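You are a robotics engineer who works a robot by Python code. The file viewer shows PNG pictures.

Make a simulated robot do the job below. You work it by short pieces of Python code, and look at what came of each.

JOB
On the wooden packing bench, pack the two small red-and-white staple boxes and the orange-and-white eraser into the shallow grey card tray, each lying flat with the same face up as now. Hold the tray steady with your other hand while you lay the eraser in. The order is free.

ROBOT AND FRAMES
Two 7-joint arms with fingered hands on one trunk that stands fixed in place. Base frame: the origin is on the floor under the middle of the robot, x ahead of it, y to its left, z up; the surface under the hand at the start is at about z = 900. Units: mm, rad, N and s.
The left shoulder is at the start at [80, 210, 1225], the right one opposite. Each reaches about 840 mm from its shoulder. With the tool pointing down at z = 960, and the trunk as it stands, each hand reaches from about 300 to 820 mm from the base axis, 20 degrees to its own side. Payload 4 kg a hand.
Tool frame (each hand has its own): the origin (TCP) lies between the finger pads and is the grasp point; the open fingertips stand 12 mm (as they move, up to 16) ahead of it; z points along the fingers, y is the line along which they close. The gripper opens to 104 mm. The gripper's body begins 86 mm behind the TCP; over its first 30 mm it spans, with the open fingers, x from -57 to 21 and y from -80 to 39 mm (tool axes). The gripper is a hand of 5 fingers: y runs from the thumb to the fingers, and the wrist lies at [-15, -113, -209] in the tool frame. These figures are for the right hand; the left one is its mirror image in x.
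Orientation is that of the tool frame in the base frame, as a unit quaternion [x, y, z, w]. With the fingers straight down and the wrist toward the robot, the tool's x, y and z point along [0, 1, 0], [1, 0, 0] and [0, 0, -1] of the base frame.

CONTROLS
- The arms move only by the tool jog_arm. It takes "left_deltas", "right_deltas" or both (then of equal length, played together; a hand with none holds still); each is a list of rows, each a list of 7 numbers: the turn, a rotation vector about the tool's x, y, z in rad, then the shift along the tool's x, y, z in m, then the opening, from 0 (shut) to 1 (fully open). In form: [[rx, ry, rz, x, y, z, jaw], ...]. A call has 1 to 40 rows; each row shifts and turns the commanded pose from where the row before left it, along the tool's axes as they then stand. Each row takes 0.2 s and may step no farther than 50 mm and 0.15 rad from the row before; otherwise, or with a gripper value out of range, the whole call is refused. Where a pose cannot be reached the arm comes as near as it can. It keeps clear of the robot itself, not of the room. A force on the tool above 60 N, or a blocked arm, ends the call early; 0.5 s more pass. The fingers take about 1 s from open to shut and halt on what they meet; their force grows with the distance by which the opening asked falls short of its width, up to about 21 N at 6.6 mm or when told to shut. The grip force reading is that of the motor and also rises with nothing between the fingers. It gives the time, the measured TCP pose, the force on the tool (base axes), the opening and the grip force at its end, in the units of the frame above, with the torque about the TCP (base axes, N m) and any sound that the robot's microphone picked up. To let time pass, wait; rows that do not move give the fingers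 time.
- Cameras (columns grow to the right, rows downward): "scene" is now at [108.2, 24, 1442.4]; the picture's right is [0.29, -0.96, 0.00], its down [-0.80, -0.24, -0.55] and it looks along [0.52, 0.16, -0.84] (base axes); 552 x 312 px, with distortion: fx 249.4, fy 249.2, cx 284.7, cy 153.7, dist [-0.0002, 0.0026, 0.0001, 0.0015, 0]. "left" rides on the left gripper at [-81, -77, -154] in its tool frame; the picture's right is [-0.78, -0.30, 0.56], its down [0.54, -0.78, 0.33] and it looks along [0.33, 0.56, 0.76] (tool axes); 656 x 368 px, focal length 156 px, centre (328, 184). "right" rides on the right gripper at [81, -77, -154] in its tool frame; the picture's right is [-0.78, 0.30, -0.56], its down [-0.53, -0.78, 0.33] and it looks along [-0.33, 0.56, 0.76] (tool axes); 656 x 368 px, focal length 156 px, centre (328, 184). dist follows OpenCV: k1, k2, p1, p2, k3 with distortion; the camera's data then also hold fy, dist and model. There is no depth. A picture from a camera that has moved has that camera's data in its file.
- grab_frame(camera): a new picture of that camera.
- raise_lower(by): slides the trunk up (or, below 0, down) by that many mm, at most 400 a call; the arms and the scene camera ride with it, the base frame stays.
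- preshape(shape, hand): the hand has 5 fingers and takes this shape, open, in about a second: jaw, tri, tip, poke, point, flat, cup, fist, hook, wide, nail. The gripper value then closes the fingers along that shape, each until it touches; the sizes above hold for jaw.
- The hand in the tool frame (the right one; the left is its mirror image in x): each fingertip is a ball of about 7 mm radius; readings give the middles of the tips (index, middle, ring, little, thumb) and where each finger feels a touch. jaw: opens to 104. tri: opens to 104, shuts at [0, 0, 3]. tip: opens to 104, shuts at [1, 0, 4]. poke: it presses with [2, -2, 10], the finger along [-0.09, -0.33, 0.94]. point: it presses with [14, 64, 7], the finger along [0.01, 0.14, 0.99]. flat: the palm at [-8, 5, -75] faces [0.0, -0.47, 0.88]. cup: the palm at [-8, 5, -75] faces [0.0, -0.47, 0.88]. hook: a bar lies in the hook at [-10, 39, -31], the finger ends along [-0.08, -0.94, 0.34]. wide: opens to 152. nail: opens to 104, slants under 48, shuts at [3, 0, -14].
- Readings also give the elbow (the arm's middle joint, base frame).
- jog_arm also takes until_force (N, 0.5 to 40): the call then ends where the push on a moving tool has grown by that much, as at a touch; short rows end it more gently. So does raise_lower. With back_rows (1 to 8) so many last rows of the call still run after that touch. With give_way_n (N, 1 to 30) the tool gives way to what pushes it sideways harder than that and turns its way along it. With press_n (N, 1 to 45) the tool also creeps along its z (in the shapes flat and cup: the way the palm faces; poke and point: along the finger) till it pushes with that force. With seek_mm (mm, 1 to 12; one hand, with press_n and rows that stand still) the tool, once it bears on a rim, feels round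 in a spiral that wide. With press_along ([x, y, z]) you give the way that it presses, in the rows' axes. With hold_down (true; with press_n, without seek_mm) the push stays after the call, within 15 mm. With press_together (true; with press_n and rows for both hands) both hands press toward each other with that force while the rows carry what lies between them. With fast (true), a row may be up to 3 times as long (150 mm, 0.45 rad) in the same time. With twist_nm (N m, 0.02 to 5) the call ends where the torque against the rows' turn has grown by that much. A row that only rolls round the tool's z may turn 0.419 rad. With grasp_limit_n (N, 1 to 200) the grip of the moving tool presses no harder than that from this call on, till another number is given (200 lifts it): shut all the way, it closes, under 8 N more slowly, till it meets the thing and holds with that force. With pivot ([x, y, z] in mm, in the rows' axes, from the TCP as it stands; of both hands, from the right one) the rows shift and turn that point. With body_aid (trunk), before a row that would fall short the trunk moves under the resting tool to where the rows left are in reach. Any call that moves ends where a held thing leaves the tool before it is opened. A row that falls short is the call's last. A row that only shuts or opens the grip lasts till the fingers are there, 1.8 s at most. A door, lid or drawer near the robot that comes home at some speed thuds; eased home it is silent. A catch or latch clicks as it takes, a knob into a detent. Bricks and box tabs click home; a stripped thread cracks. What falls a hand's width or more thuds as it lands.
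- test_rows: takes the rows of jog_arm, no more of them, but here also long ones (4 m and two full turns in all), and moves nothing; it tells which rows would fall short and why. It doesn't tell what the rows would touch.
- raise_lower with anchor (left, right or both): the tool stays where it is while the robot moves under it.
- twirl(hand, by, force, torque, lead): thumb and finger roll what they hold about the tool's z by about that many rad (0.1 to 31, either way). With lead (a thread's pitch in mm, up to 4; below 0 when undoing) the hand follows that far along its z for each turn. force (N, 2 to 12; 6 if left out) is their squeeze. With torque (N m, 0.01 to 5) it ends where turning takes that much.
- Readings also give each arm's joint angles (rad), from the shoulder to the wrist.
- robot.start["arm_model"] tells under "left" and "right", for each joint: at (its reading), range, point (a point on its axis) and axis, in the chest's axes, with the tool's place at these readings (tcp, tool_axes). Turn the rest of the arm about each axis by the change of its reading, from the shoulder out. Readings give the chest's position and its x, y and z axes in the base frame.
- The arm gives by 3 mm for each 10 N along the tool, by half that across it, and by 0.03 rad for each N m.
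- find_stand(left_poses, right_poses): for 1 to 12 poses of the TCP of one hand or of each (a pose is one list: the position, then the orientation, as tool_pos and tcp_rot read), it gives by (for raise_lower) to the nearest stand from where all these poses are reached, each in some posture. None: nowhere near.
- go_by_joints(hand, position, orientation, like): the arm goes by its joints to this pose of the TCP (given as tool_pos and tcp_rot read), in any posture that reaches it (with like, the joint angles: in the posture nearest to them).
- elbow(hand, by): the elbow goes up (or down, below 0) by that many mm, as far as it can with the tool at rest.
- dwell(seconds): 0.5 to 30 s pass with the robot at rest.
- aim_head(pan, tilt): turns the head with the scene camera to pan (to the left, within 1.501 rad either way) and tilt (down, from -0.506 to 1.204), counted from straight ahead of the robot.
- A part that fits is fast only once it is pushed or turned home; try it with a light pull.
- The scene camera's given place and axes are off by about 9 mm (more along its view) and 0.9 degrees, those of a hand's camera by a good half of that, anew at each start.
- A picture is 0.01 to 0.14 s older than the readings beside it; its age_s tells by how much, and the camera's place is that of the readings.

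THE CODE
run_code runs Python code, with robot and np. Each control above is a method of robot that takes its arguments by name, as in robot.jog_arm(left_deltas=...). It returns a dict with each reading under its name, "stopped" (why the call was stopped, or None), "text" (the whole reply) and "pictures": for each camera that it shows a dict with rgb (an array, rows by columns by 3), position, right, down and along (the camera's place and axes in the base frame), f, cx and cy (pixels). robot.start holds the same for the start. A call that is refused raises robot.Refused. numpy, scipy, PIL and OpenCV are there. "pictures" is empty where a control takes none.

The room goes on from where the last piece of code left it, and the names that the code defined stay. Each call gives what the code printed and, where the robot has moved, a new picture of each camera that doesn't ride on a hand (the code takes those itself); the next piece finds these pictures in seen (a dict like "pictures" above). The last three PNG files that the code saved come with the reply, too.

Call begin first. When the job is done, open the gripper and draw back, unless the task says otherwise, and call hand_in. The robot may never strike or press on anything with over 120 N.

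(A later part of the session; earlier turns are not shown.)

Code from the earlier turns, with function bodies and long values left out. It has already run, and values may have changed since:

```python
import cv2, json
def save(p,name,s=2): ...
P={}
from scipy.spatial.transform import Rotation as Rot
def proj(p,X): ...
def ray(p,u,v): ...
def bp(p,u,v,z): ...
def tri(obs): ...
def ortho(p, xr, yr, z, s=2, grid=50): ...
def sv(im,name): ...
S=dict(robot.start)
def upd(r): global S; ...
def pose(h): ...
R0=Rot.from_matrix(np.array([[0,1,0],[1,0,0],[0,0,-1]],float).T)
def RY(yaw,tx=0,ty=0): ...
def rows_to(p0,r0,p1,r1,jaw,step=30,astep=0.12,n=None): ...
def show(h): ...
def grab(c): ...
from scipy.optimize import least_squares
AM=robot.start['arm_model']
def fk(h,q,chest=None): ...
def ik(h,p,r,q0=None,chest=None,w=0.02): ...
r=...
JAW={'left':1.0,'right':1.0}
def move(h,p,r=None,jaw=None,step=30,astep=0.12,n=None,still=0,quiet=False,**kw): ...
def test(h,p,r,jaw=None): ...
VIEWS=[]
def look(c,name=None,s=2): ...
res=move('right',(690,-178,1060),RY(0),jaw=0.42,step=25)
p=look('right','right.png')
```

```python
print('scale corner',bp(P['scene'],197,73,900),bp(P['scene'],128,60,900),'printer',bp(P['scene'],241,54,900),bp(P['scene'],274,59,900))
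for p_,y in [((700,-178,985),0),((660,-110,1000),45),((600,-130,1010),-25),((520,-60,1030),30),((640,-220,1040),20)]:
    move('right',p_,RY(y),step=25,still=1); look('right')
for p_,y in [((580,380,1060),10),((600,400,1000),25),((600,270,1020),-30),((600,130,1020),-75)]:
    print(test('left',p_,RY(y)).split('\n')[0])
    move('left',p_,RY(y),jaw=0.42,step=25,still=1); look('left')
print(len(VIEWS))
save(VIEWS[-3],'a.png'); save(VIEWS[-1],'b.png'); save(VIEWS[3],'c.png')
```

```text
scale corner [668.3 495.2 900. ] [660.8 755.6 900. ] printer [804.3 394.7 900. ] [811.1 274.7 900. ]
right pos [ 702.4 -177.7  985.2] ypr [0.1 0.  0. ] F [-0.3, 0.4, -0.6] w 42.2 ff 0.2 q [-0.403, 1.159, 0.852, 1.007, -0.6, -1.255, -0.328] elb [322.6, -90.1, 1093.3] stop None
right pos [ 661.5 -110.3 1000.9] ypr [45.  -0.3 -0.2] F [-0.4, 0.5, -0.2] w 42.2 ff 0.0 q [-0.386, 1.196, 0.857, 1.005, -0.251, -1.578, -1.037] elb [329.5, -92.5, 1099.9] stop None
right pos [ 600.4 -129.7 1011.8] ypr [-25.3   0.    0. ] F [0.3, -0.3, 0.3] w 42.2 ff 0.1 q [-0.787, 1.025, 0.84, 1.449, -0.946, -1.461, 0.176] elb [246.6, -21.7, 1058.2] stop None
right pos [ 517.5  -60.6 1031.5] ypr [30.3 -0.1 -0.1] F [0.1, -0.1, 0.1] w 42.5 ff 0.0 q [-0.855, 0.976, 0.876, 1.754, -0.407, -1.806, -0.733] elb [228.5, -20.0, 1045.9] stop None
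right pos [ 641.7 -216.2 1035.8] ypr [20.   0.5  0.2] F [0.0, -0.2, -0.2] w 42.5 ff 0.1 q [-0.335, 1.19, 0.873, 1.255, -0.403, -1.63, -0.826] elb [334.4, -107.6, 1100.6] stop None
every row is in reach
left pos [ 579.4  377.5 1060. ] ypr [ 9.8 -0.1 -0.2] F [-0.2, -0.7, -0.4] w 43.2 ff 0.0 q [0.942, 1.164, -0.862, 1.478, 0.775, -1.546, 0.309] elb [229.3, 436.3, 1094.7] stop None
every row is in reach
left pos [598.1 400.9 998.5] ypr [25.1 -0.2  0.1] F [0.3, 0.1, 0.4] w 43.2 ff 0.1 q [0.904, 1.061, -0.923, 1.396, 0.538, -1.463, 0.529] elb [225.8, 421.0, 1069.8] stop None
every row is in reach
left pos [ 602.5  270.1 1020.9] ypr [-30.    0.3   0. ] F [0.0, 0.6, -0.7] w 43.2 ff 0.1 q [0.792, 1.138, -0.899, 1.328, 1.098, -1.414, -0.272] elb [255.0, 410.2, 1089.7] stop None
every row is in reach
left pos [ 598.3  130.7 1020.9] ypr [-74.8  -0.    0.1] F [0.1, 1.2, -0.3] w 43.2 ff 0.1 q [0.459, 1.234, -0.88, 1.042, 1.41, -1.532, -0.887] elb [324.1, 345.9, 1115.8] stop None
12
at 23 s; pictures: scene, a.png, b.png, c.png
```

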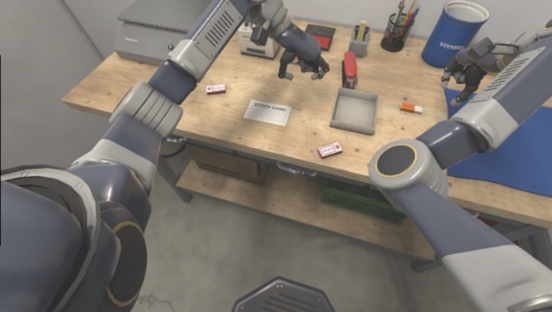

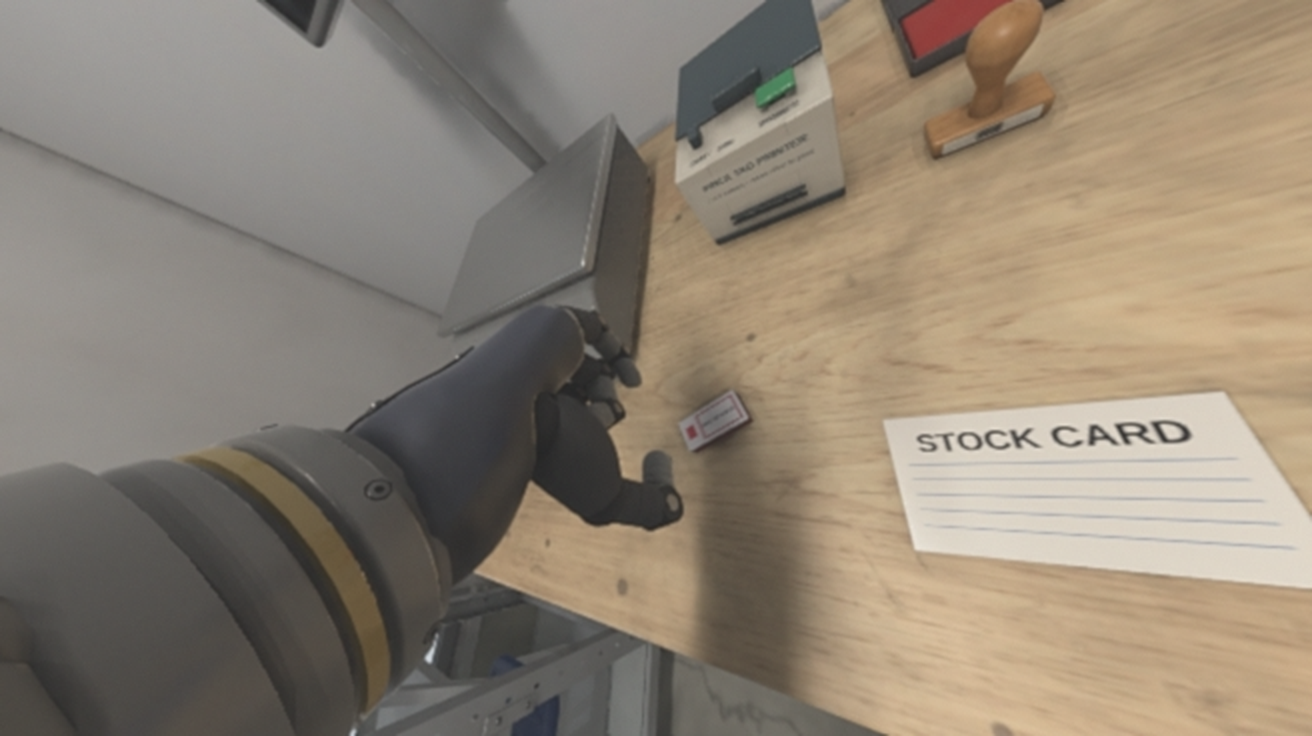

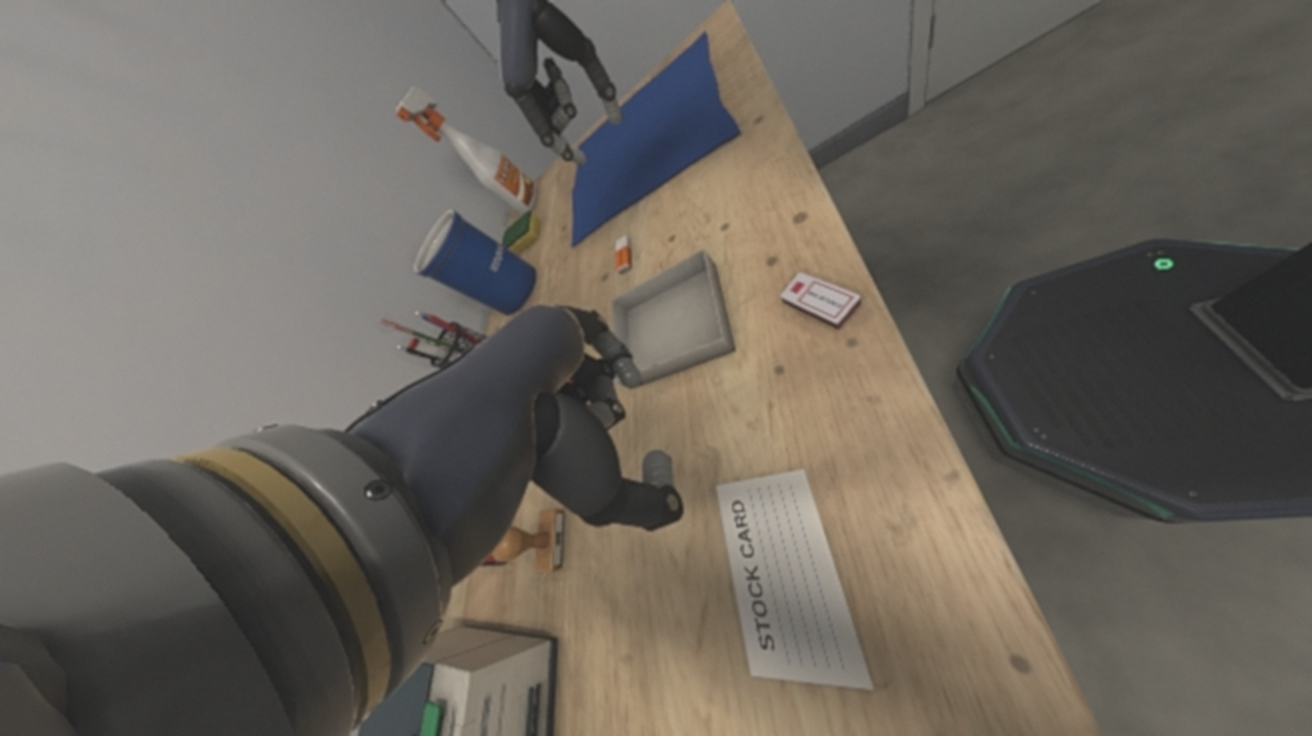

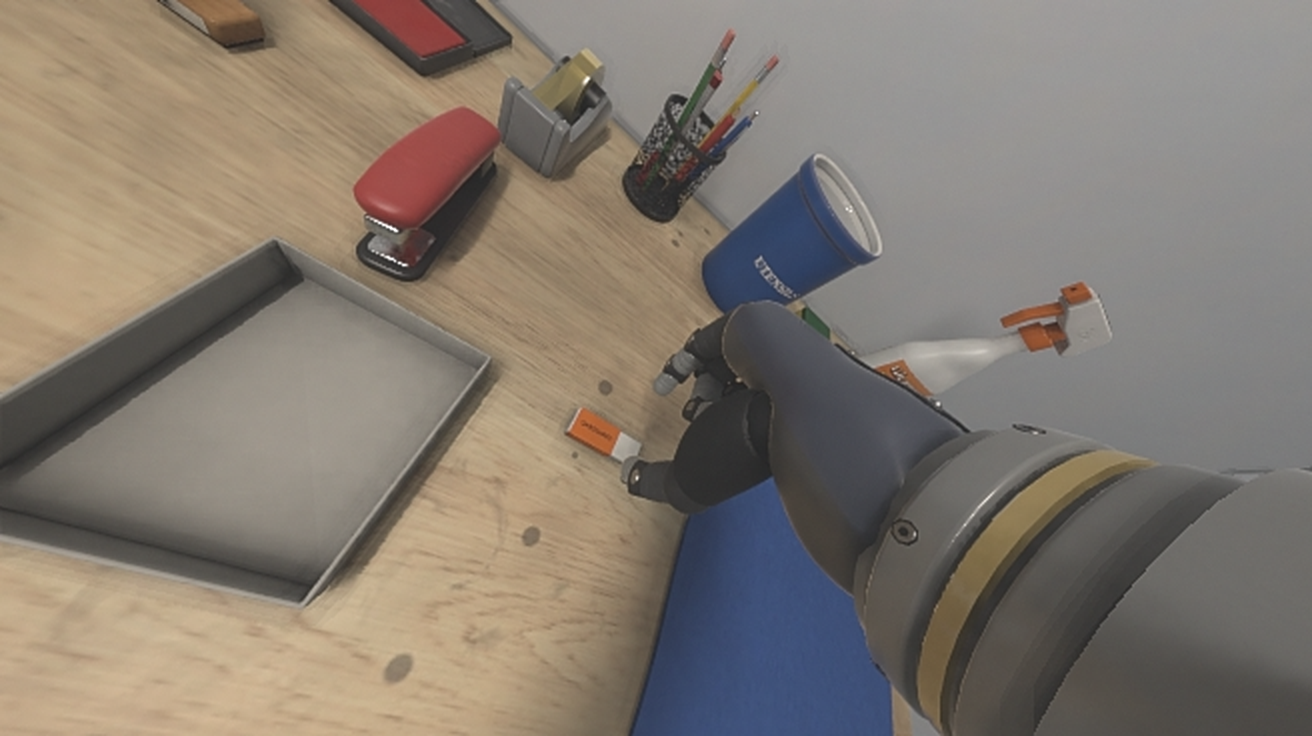

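```python
knots=[(752,-163),(629,-161),(557,-129),(519,-48),(482,-85),(542,70),(482,66),(469,263),(697,370)]
def patch(p,c,z,r=14,s=4):
    return ortho(p,(c[0]-r,c[0]+r),(c[1]-r,c[1]+r),z,s=s,grid=0)
from scipy.ndimage import gaussian_filter
def findknot(p,c,z=900,r=14,s=4):
    uv=proj(p,[c[0],c[1],z]); H,W=p['rgb'].shape[:2]
    if (np.array([c[0],c[1],z])-p['position'])@p['along']<30 or not(8<uv[0]<W-8 and 8<uv[1]<H-8): return None,None
    im=patch(p,c,z,r,s).astype(float); g=im.mean(2)
    med=np.median(im.reshape(-1,3),0)
    if not(med[0]>med[2]+25 and med[0]>110): return None,im
    d=gaussian_filter(g,2.5*s)-gaussian_filter(g,7*s)
    d2=d[4*s:-4*s,4*s:-4*s]; i,j=np.unravel_index(d2.argmin(),d2.shape); i+=4*s;j+=4*s
    if g.min()<55 or d2.min()>-3: return None,im
    I,J=np.mgrid[:g.shape[0],:g.shape[1]]
    for _ in range(3):
        m=((I-i)**2+(J-j)**2<(8*s)**2); bg=np.median(g); w=np.clip(bg-gaussian_filter(g,2)-0.35*(bg-g[m].min()),0,None)*m
        i=(w*I).sum()/w.sum(); j=(w*J).sum()/w.sum()
    X=np.array([c[0]+r-i/s,c[1]+r-j/s,z]); cv2.circle(im,(int(j),int(i)),2,(255,0,0),-1)
    return proj(p,X),im
OBS=[];rowsim=[]
for vi,p in enumerate(VIEWS):
    row=[]
    for ki,c in enumerate(knots):
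        uv,im=findknot(p,c)
        if uv is not None: OBS.append((vi,ki,uv))
        row.append(np.zeros((112,112,3)) if im is None else im)
    rowsim.append(np.hstack(row))
sv(np.vstack(rowsim).astype(np.uint8),'k.png'); print(len(OBS))
```

```text
69
at 23 s; pictures: k.png
```

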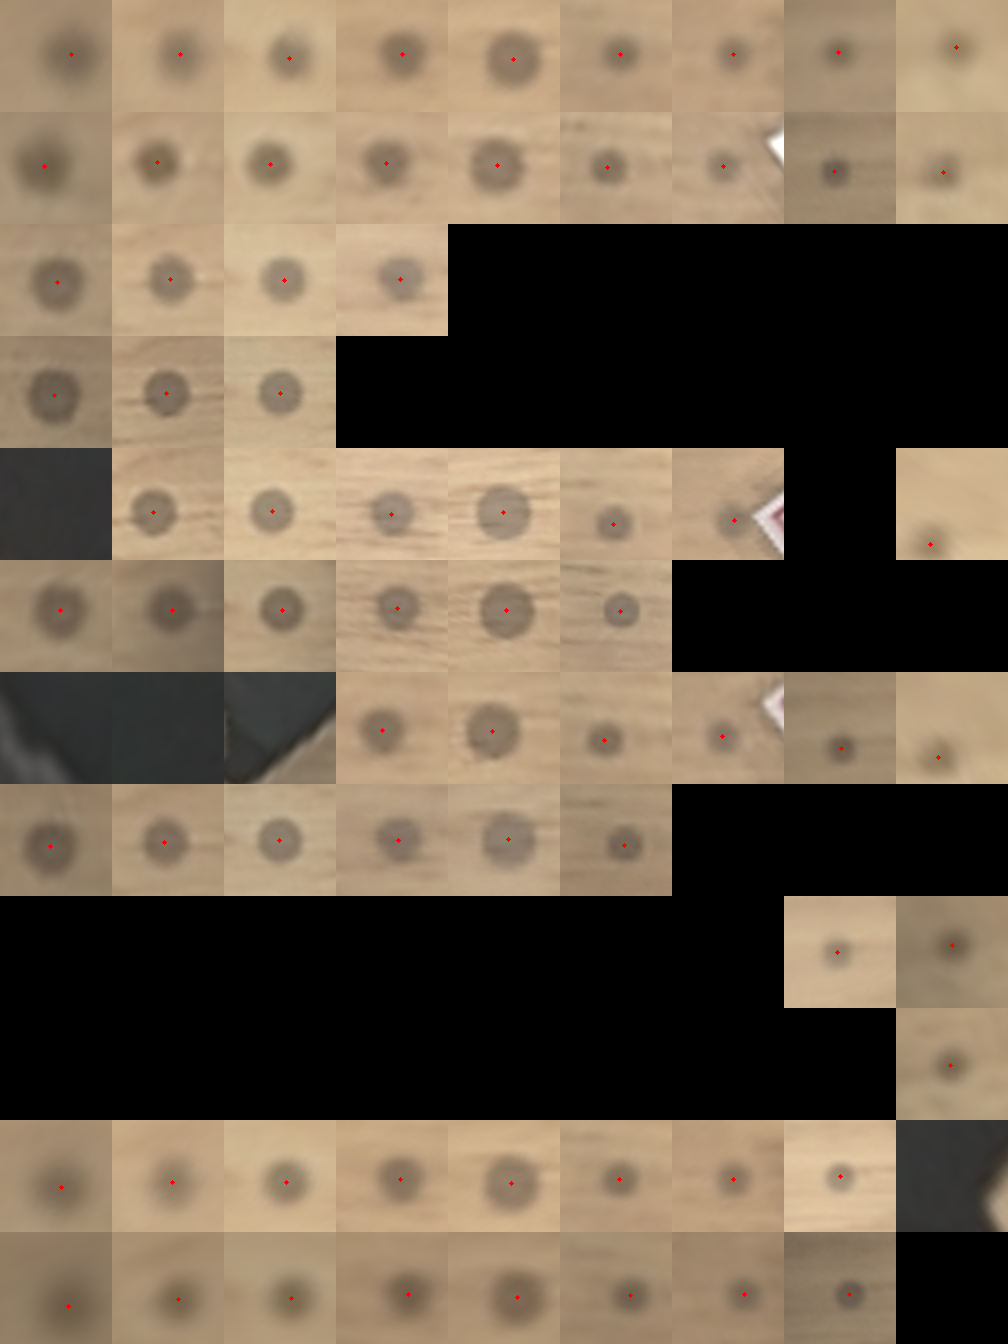

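```python
CAL={'left':np.zeros(6),'right':np.zeros(6),'scene':np.zeros(6)}
def cor(p,x=None):
    if x is None: x=CAL[p['cam']]
    A=np.array([p['right'],p['down'],p['along']],float).T
    U,_,Vt=np.linalg.svd(A); A=U@Vt
    q=dict(p); q['position']=np.asarray(p['position'])+A@x[:3]
    B=A@Rot.from_rotvec(x[3:]/1000).as_matrix(); q['right'],q['down'],q['along']=B.T
    return q
def resid(x,zfix=None):
    c={'left':x[:6],'right':x[6:12]}; z=x[12]; K=x[13:].reshape(-1,2); out=[]
    V=[cor(p,c[p['cam']]) for p in VIEWS[:12]]
    for vi,ki,uv in OBS: out+=list((proj(V[vi],[*K[ki],z])-uv)/0.4)
    sg=np.array([3,3,4,6,6,6.])
    out+=list(x[:6]/sg)+list(x[6:12]/sg)+[(z-900)/10 if zfix is None else (z-zfix)/0.3]
    return np.array(out)
x0=np.r_[np.zeros(12),900,np.array(knots,float).ravel()]
s=least_squares(resid,x0,loss='soft_l1'); x=s.x
cov=np.linalg.inv(s.jac.T@s.jac)
print(x[:6],x[6:12],x[12],x[13:].reshape(-1,2)); print(np.sqrt(np.diag(cov))[:17])
print('rms px',0.4*np.sqrt(np.mean(resid(x)[:-13]**2)),0.4*np.sqrt(np.mean(resid(x0)[:-13]**2)))
CAL['left'],CAL['right']=x[:6],x[6:12]; ZT=x[12]; KN=x[13:].reshape(-1,2)
def crop(p,c,z,r=50,s=4,grid=10,ry=None):
    ry=ry or r
    im=ortho(cor(p),(c[0]-r,c[0]+r),(c[1]-ry,c[1]+ry),z,s=s,grid=grid); return im
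sv(np.vstack([np.hstack([crop(VIEWS[i],(710,-180),ZT+11,40,5,20) for i in ii]) for ii in [(0,2,3),(5,7,11)]]),'a.png')
sv(np.vstack([np.hstack([crop(VIEWS[i],(500,20),ZT+14,50,4,20) for i in ii]) for ii in [(0,1,4),(6,10,11)]]),'b.png')
sv(np.vstack([np.hstack([crop(VIEWS[i],(640,-20),ZT+27,90,2.5,20) for i in ii]) for ii in [(0,2,4),(5,10,11)]]),'c.png')
```

```text
[ 1.7  1.4 -1.  -2.5 -2.3  0.6] [ 1.9  2.   0.3 -8.5 -2.   5.4] 897.7382650639647 [[ 749.4 -166.1]
 [ 626.7 -163.1]
 [ 554.3 -130.8]
 [ 516.8  -50.2]
 [ 479.2  -87. ]
 [ 540.    69. ]
 [ 479.4   64.4]
 [ 466.4  263.4]
 [ 695.4  370.1]]
[1.6 1.2 2.1 1.9 1.4 1.7 1.6 1.1 2.1 1.7 1.5 1.9 2.7 0.6 0.5 0.5 0.5]
rms px 0.621553240948371 1.5576896807011327
at 23 s; pictures: a.png, b.png, c.png
```

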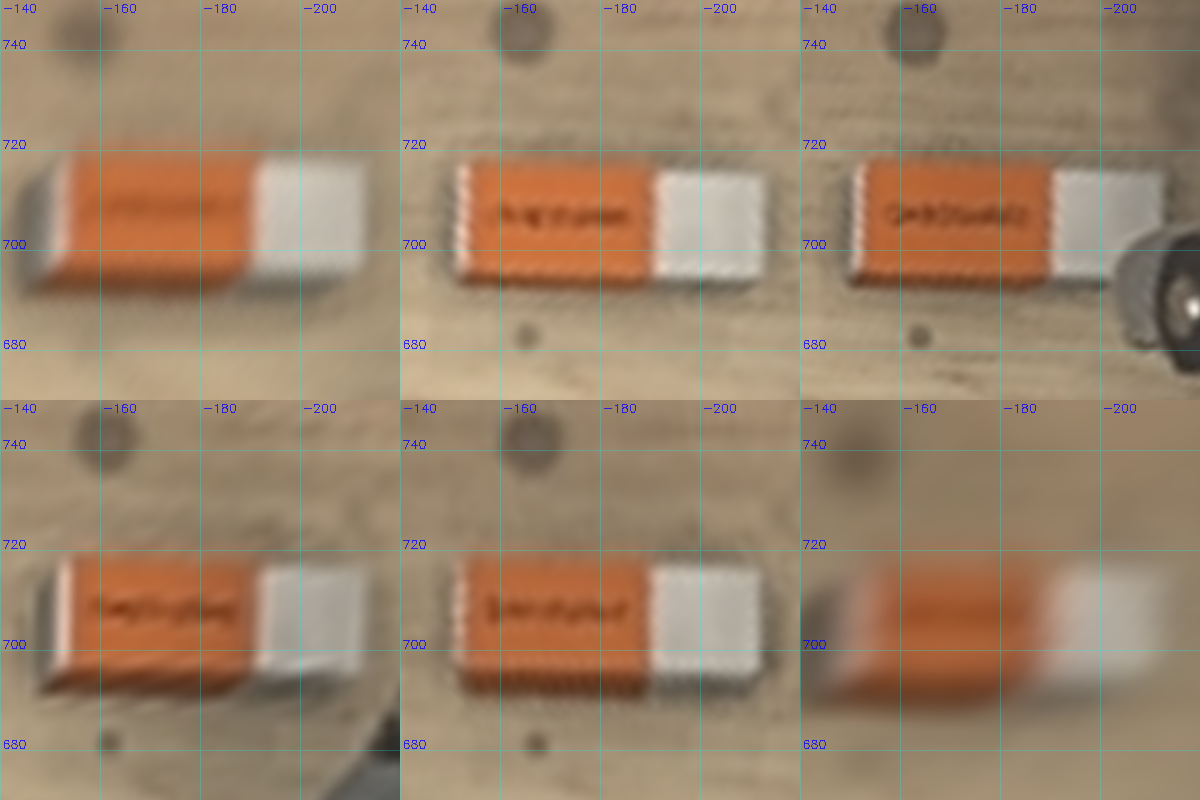

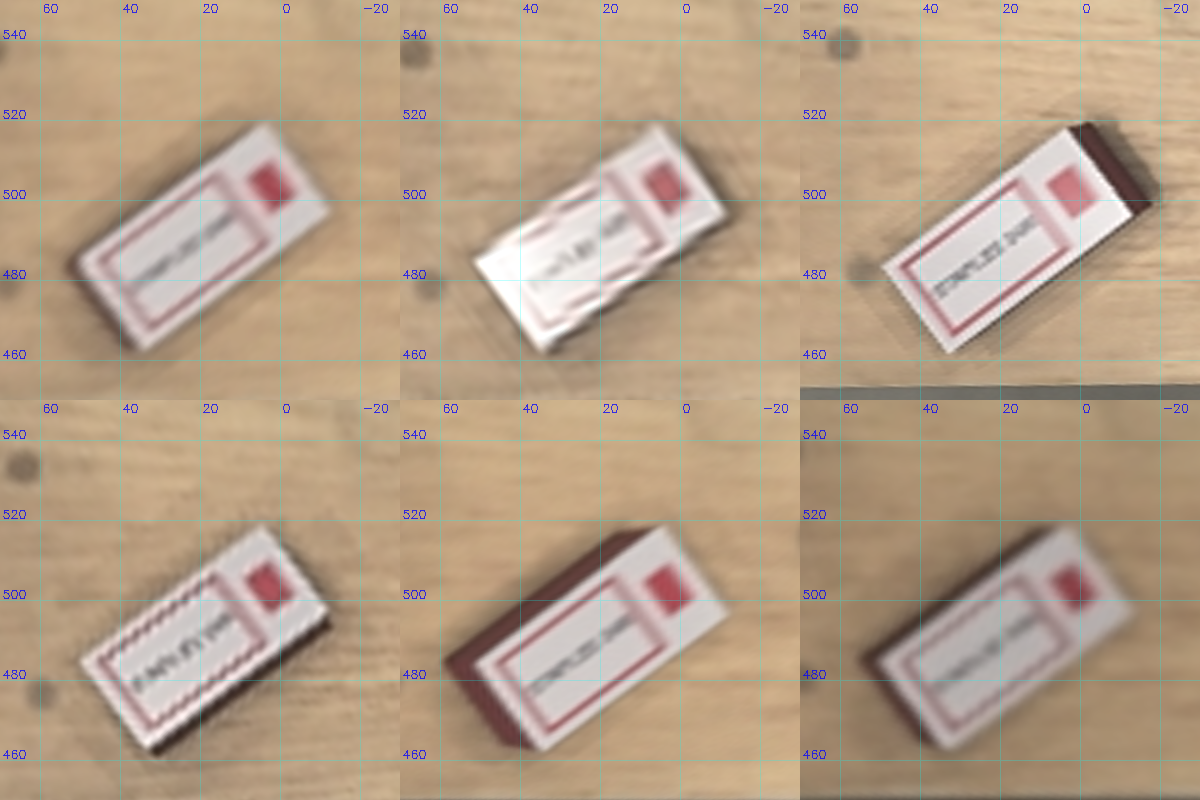

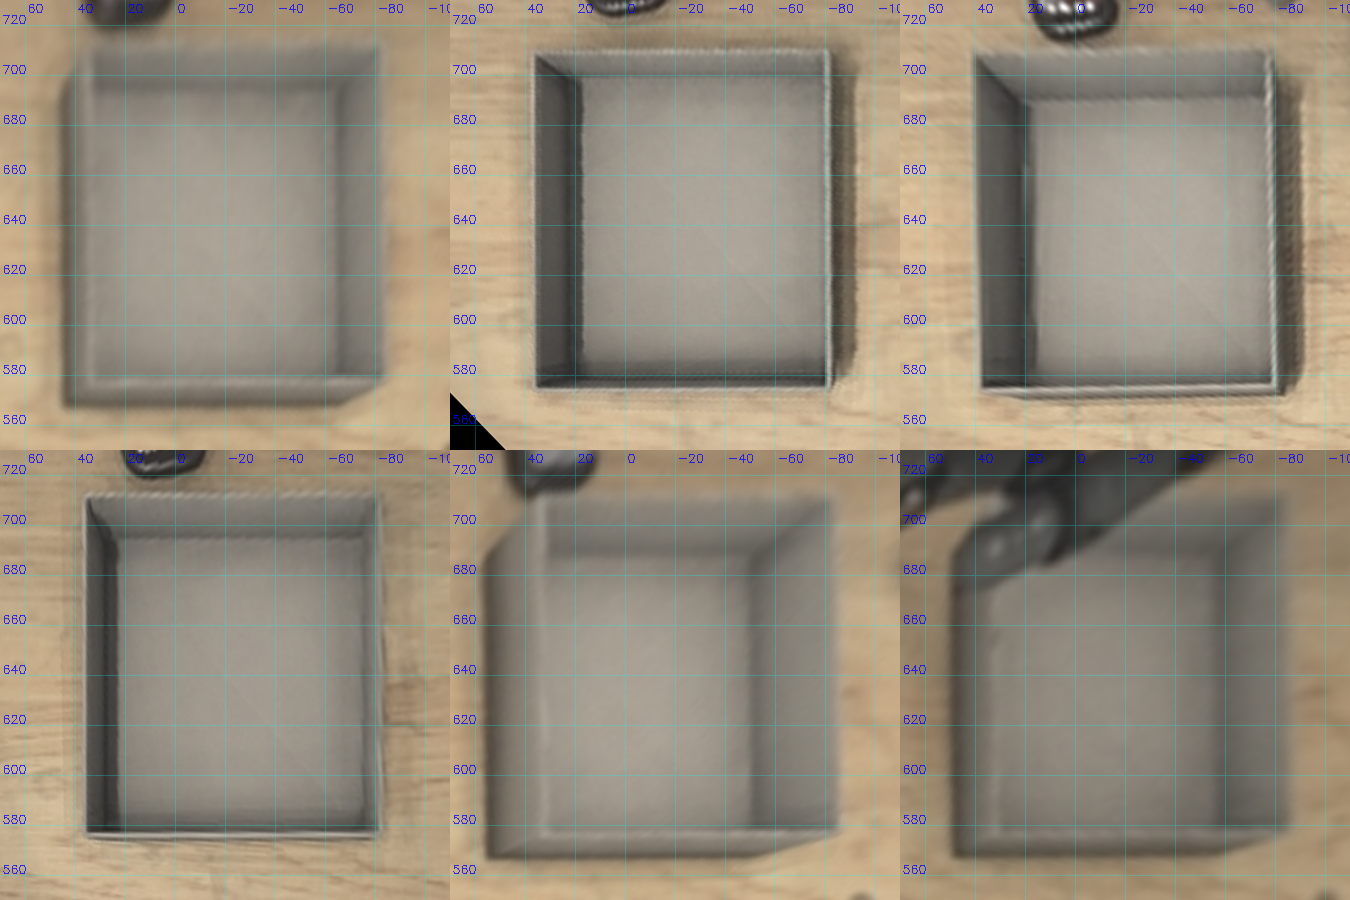

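```python
def RL(yaw,lean): # lean about the pinch axis; + leans the wrist toward tool +x
    return RY(yaw)*Rot.from_euler('y',-lean,degrees=True)
print('left z axis',RL(0,35).apply([0,0,1])*100,'right z axis',RL(0,-20).apply([0,0,1])*100)
upd(robot.preshape(shape='tip',hand='left'))
pl=np.array([576.5,10,916]); rl=RL(0,35)
hov=pl+[0,0,50]
print(ik('left',pl,rl)[:3],ik('left',pl,rl)[3][3])
print(test('left',(580,110,1000),rl))
move('left',(580,110,1000),rl,jaw=0.25,step=25)
print(test('left',hov,rl))
move('left',hov,rl,step=20,still=1)
for lean in [0,-10,-15,-20,-25]:
    p0,r0=pose('right'); r1=RL(0,lean)
    rows=rows_to(p0,r0,np.array([670,-150,1000.]),r1,0.4)+rows_to(np.array([670,-150,1000.]),r1,np.array([670,-30,1000.]),r1,0.4)+rows_to(np.array([670,-30,1000.]),r1,np.array([670,-30,961.]),r1,0.4,step=10)
    print(lean,len(rows),robot.test_rows(right_deltas=rows)['text'])
look('left','left.png'); look('right','right.png'); look('scene','scene.png',3)
```

```text
left z axis [  0.  -57.4 -81.9] right z axis [  0.   34.2 -94. ]
(array([ 0.3,  0.5, -0.7,  1.5,  0.5, -1.1,  0.6]), np.float64(0.00031089941345379074), 1.7691789674096626e-06) [213.2 263.  962.9]
every row is in reach
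left fingertips at the last pose, as now bent (base frame): [[639.0, 108.0, 998.0], [578.0, 144.0, 1034.0], [574.0, 161.0, 1031.0], [573.0, 174.0, 1029.0], [522.0, 108.0, 999.0]]
left pos [ 580.2  108.4 1000.4] ypr [ -0.3   0.1 -35.4] F [-0.4, 0.0, 1.1] w 27.4 ff 0.0 q [0.681, 0.805, -0.885, 1.597, 0.899, -1.227, 0.62] elb [229.6, 353.7, 1008.5] stop None
every row is in reach
left fingertips at the last pose, as now bent (base frame): [[597.0, 9.0, 962.0], [573.0, 45.0, 999.0], [570.0, 63.0, 997.0], [569.0, 77.0, 995.0], [556.0, 9.0, 963.0]]
left pos [576.6  10.8 967.1] ypr [  0.3   0.1 -34.7] F [-0.2, 0.7, 1.2] w 27.4 ff 0.2 q [0.457, 0.757, -0.962, 1.571, 0.658, -1.117, 0.855] elb [249.1, 310.6, 999.4] stop None
0 11 every row is in reach
right fingertips at the last pose, as now bent (base frame): [[699.0, -33.0, 959.0], [667.0, -42.0, 1009.0], [663.0, -58.0, 1017.0], [662.0, -69.0, 1024.0], [640.0, -33.0, 959.0]]
-10 12 every row is in reach
right fingertips at the last pose, as now bent (base frame): [[699.0, -33.0, 959.0], [667.0, -50.0, 1007.0], [663.0, -68.0, 1012.0], [662.0, -80.0, 1017.0], [640.0, -33.0, 960.0]]
-15 12 every row is in reach
right fingertips at the last pose, as now bent (base frame): [[699.0, -32.0, 959.0], [667.0, -54.0, 1006.0], [663.0, -71.0, 1009.0], [662.0, -84.0, 1013.0], [640.0, -32.0, 960.0]]
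-20 13 every row is in reach
right fingertips at the last pose, as now bent (base frame): [[699.0, -32.0, 959.0], [667.0, -58.0, 1003.0], [663.0, -75.0, 1005.0], [662.0, -88.0, 1008.0], [640.0, -32.0, 960.0]]
-25 13 every row is in reach
right fingertips at the last pose, as now bent (base frame): [[699.0, -32.0, 959.0], [667.0, -61.0, 1001.0], [663.0, -79.0, 1002.0], [662.0, -92.0, 1004.0], [640.0, -32.0, 960.0]]
at 31 s; pictures: scene, left.png, right.png, scene.png
```

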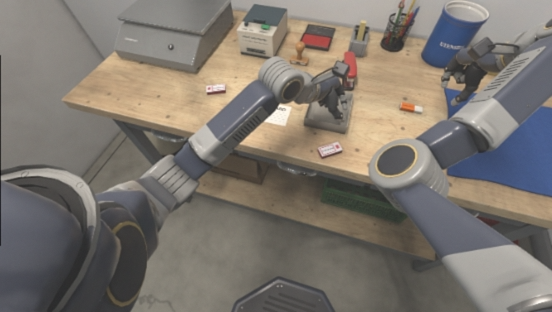

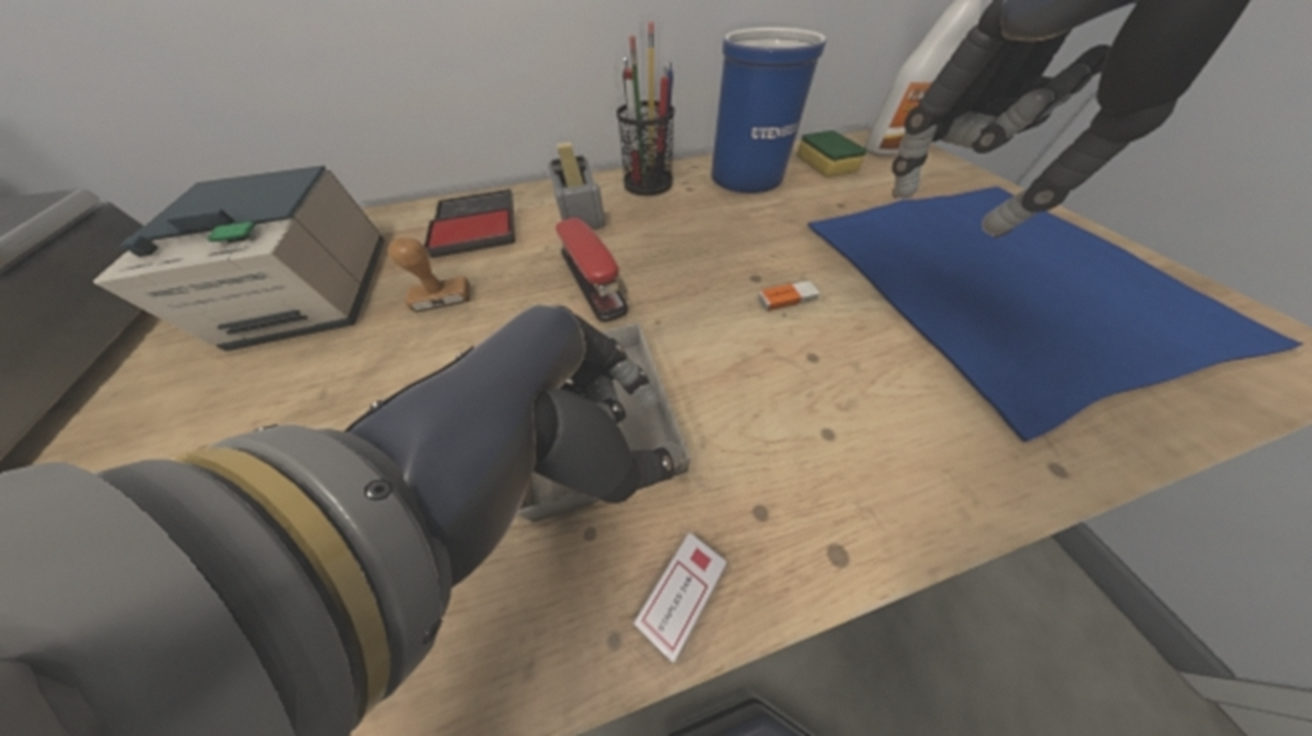

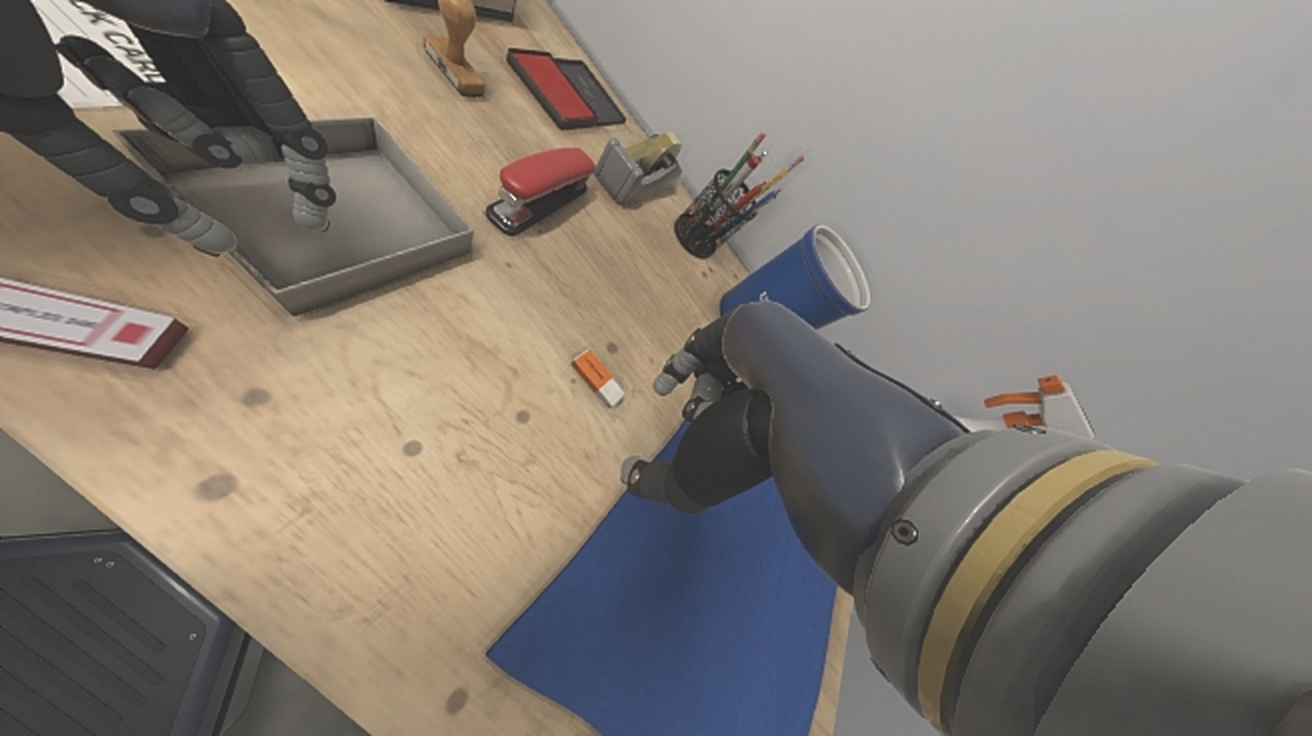

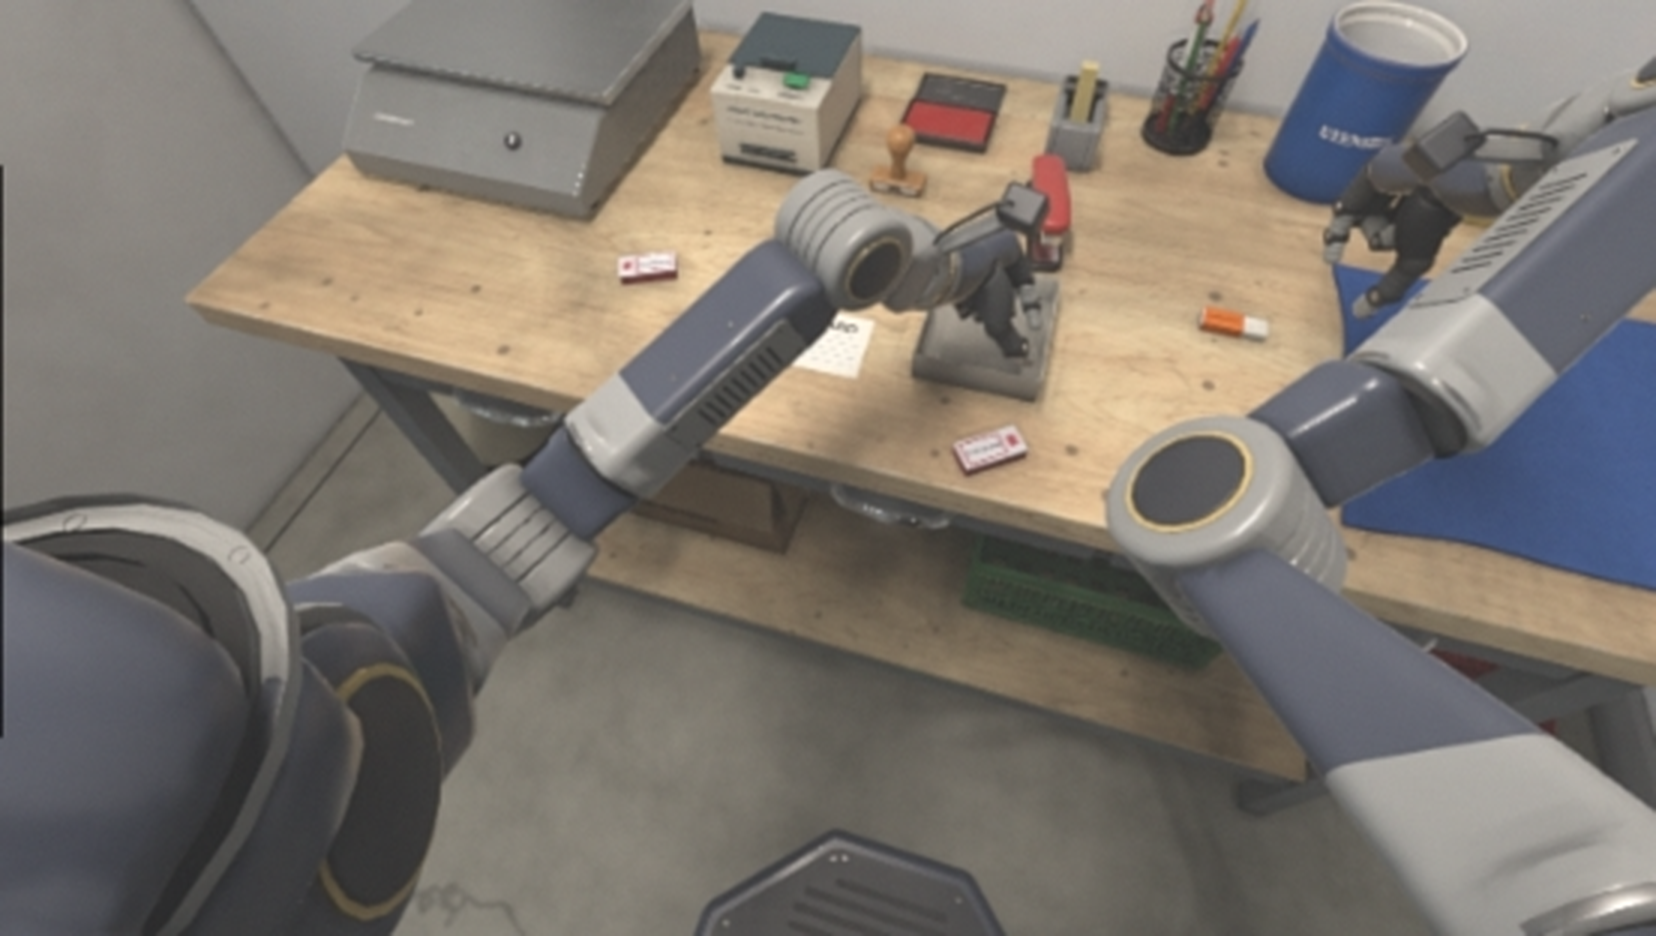

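```python
print(S['text'])
pr1=VIEWS[-2]
move('left',(576,10,1020),rl,step=20)
move('left',(560,200,1040),RY(-40),step=25,still=1)
a=look('right'); b=look('left','left.png')
r=upd(robot.dwell(seconds=2)); print([l for l in r['text'].split('\n') if 'sound' in l or 'heard' in l])
c=look('right')
sv(np.hstack([crop(v,(640,50),ZT+28,100,2.5,20,ry=90) for v in (pr1,a,c)]),'a.png')
sv(ortho(cor(b),(420,800),(-250,480),ZT+12),'b.png')
```

```text
time_s: 30.7
left_tool_pos: [576.6, 10.8, 967.1]
left_tcp_rot: [0.673, 0.677, -0.211, 0.211]
left_force: [-0.2, 0.7, 1.2]
left_moment: [-0.02, 0.02, 0.02]
left_gripper_width: 27.4
left_finger_force: 0.2
left_shape: tip
left_fingertips: [[-0.4, 19.9, 3.8], [9.0, -4.1, -46.8], [24.6, -6.1, -56.1], [36.7, -7.7, -62.5], [0.3, -21.2, 3.0]]
left_joint angles: [0.457, 0.757, -0.962, 1.571, 0.658, -1.117, 0.855]
left_elbow: [249.1, 310.6, 999.4]
right_tool_pos: [640.9, -216.2, 1035.2]
right_tcp_rot: [0.574, 0.819, -0.002, -0.003]
right_force: [0.9, -0.3, 0.3]
right_moment: [0.0, -0.04, 0.02]
right_gripper_width: 42.5
right_finger_force: 0.0
right_shape: tip
right_fingertips: [[0.4, 29.0, 4.6], [-8.9, -2.5, -47.2], [-24.7, -7.3, -55.0], [-36.4, -8.1, -61.6], [-0.2, -30.3, 2.6]]
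right_joint angles: [-0.346, 1.196, 0.894, 1.258, -0.419, -1.625, -0.838]
right_elbow: [332.9, -100.9, 1102.7]
left joints allow a turn about the tool's z of: [2.269, -2.443]
trunk travel left (down, up): [-600.0, 240.0]
chest position: [3.2, -0.3, 1225.1]
chest axes: [[1.0, 0.0, -0.0032], [0.0, 1.0, -0.0002], [0.0032, 0.0002, 1.0]]
head pan, tilt: [0.293, 0.99]
left pos [ 577.     8.9 1017.4] ypr [ -0.2   0.  -34.6] F [0.0, -0.8, -0.5] w 27.4 ff 0.1 q [0.422, 0.864, -0.897, 1.606, 0.716, -1.234, 0.897] elb [271.8, 312.7, 1020.0] stop None
left pos [ 560.2  199.5 1037.2] ypr [-39.9  -0.1  -0.4] F [0.4, -0.6, 1.0] w 27.4 ff 0.0 q [0.768, 1.119, -0.923, 1.52, 1.159, -1.487, -0.223] elb [260.1, 406.1, 1081.4] stop None
[]
at 36 s; pictures: scene, left.png, a.png, b.png
```

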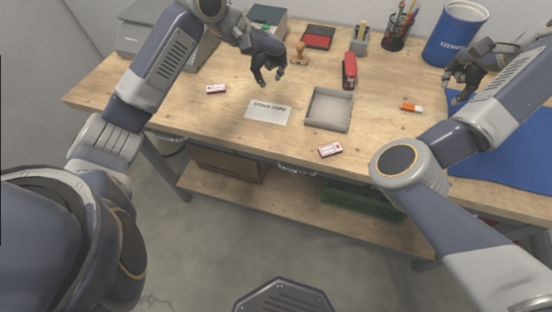

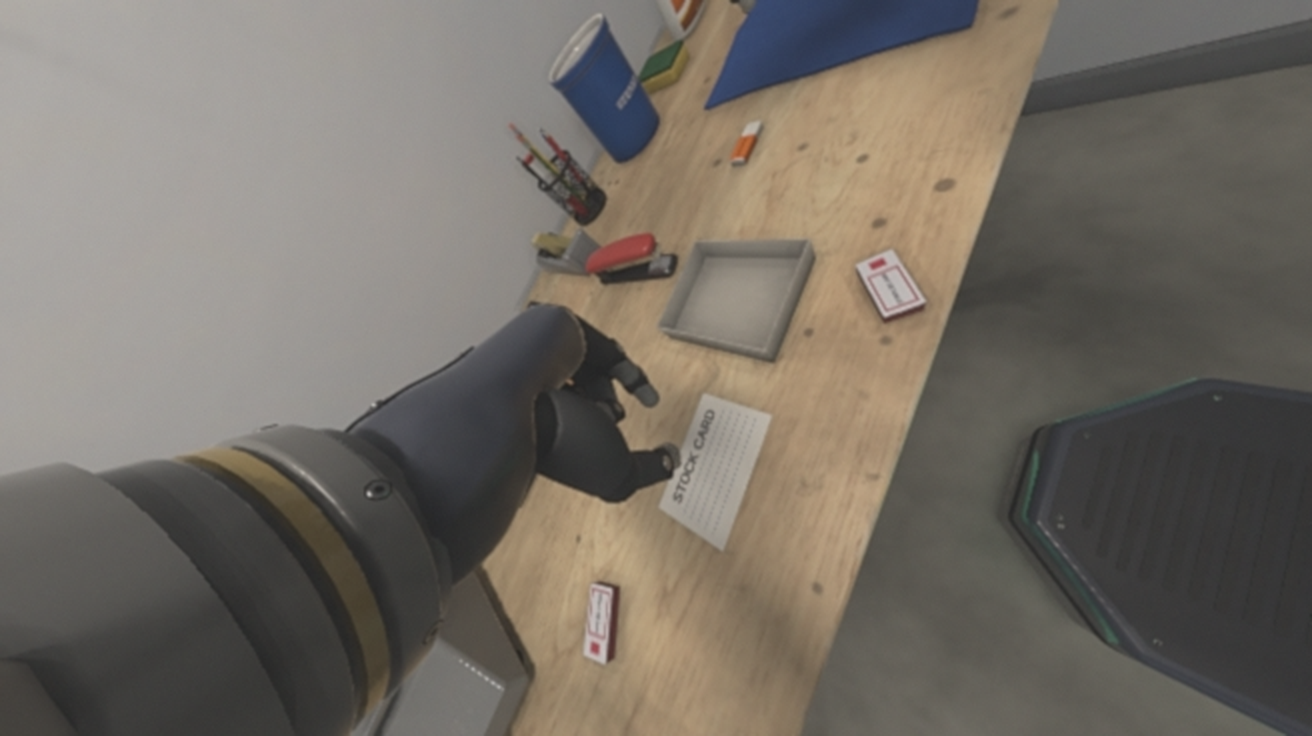

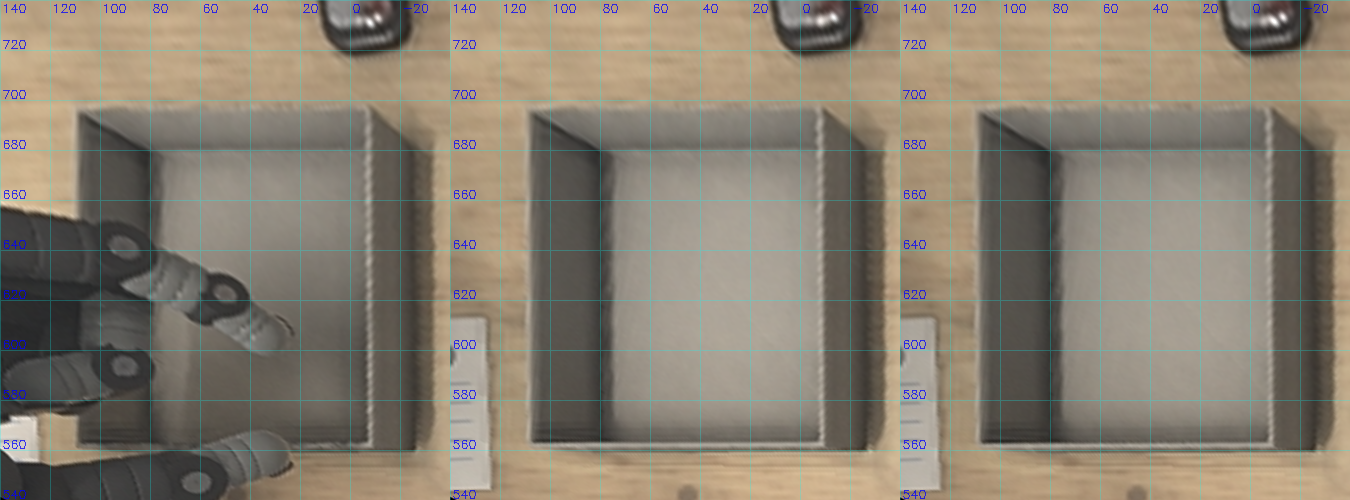

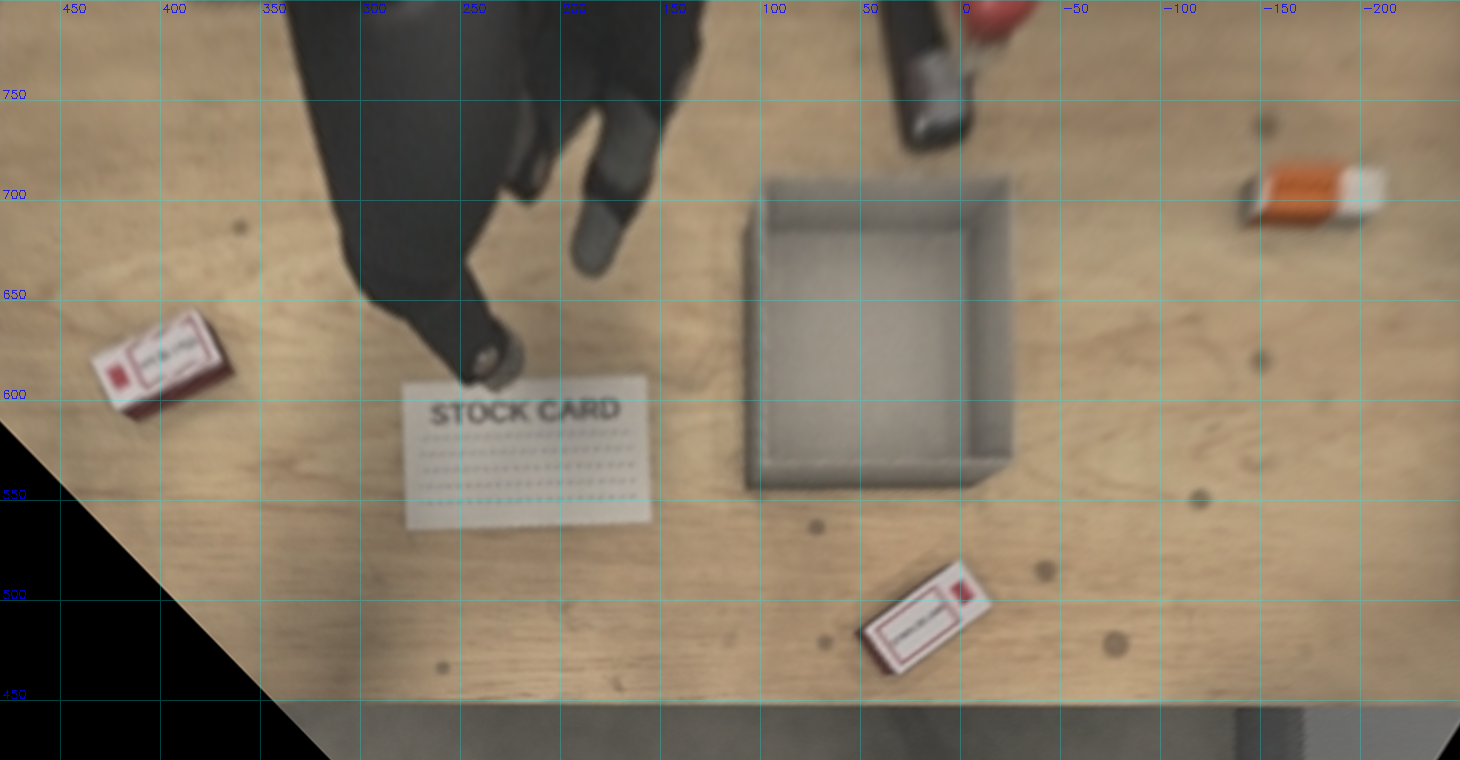

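```python
def goto(h,p,r=None,jaw=None,tol=0.8,it=2,**kw):
    if r is None: r=pose(h)[1]
    move(h,p,r,jaw,quiet=True,**kw)
    for i in range(it):
        p0,r0=pose(h)
        if S['stopped'] or (np.linalg.norm(p0-p)<tol and (r0.inv()*r).magnitude()<0.008): break
        move(h,p,r,quiet=True,n=1)
    show(h)
def tips(h):
    p,r=pose(h); return p+r.apply(np.array(S[h+'_fingertips']))
def zoom(p,X,half=60,s=7,marks=()):
    q=cor(p); u,v=proj(q,X); H,W=p['rgb'].shape[:2]
    u0=int(np.clip(u-half,0,W-2*half)); v0=int(np.clip(v-half,0,H-2*half))
    im=cv2.resize(np.asarray(p['rgb'])[v0:v0+2*half,u0:u0+2*half].astype(np.uint8),None,fx=s,fy=s,interpolation=cv2.INTER_CUBIC)
    for m in marks:
        a=(proj(q,m)-[u0,v0]+0.5)*s; cv2.circle(im,(int(a[0]),int(a[1])),3,(0,255,0),-1)
    return im
rE=RL(-1.5,-15)
goto('right',(706.3,-182.6,990),rE,jaw=0.36,step=25)
goto('right',(706.3,-182.6,940),rE,step=15)
print(tips('right')[[0,4]])
a=look('right'); b=look('left')
t=tips('right')
sv(np.hstack([zoom(a,t[[0,4]].mean(0),45,7,marks=t[[0,4]]),zoom(b,t[[0,4]].mean(0),45,7,marks=t[[0,4]])]),'a.png')
sv(crop(a,(706,-182),ZT+11,45,7,10),'b.png')
```

```text
right pos [ 706.8 -181.8  989.2] ypr [-1.4  0.4 14.9] F [-0.1, -0.7, 0.1] w 38.1 ff 0.1 q [-0.326, 1.215, 0.984, 0.974, -0.459, -1.304, -0.356] elb [339.3, -104.1, 1106.2] stop None
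right pos [ 705.8 -182.5  940.5] ypr [-1.5 -0.1 15. ] F [0.6, -0.1, -0.4] w 38.1 ff 0.1 q [-0.332, 1.133, 1.031, 0.949, -0.414, -1.201, -0.394] elb [327.0, -105.2, 1090.8] stop None
[[ 731.1 -182.1  936.2]
 [ 678.4 -180.9  937.2]]
at 41 s; pictures: scene, a.png, b.png
```

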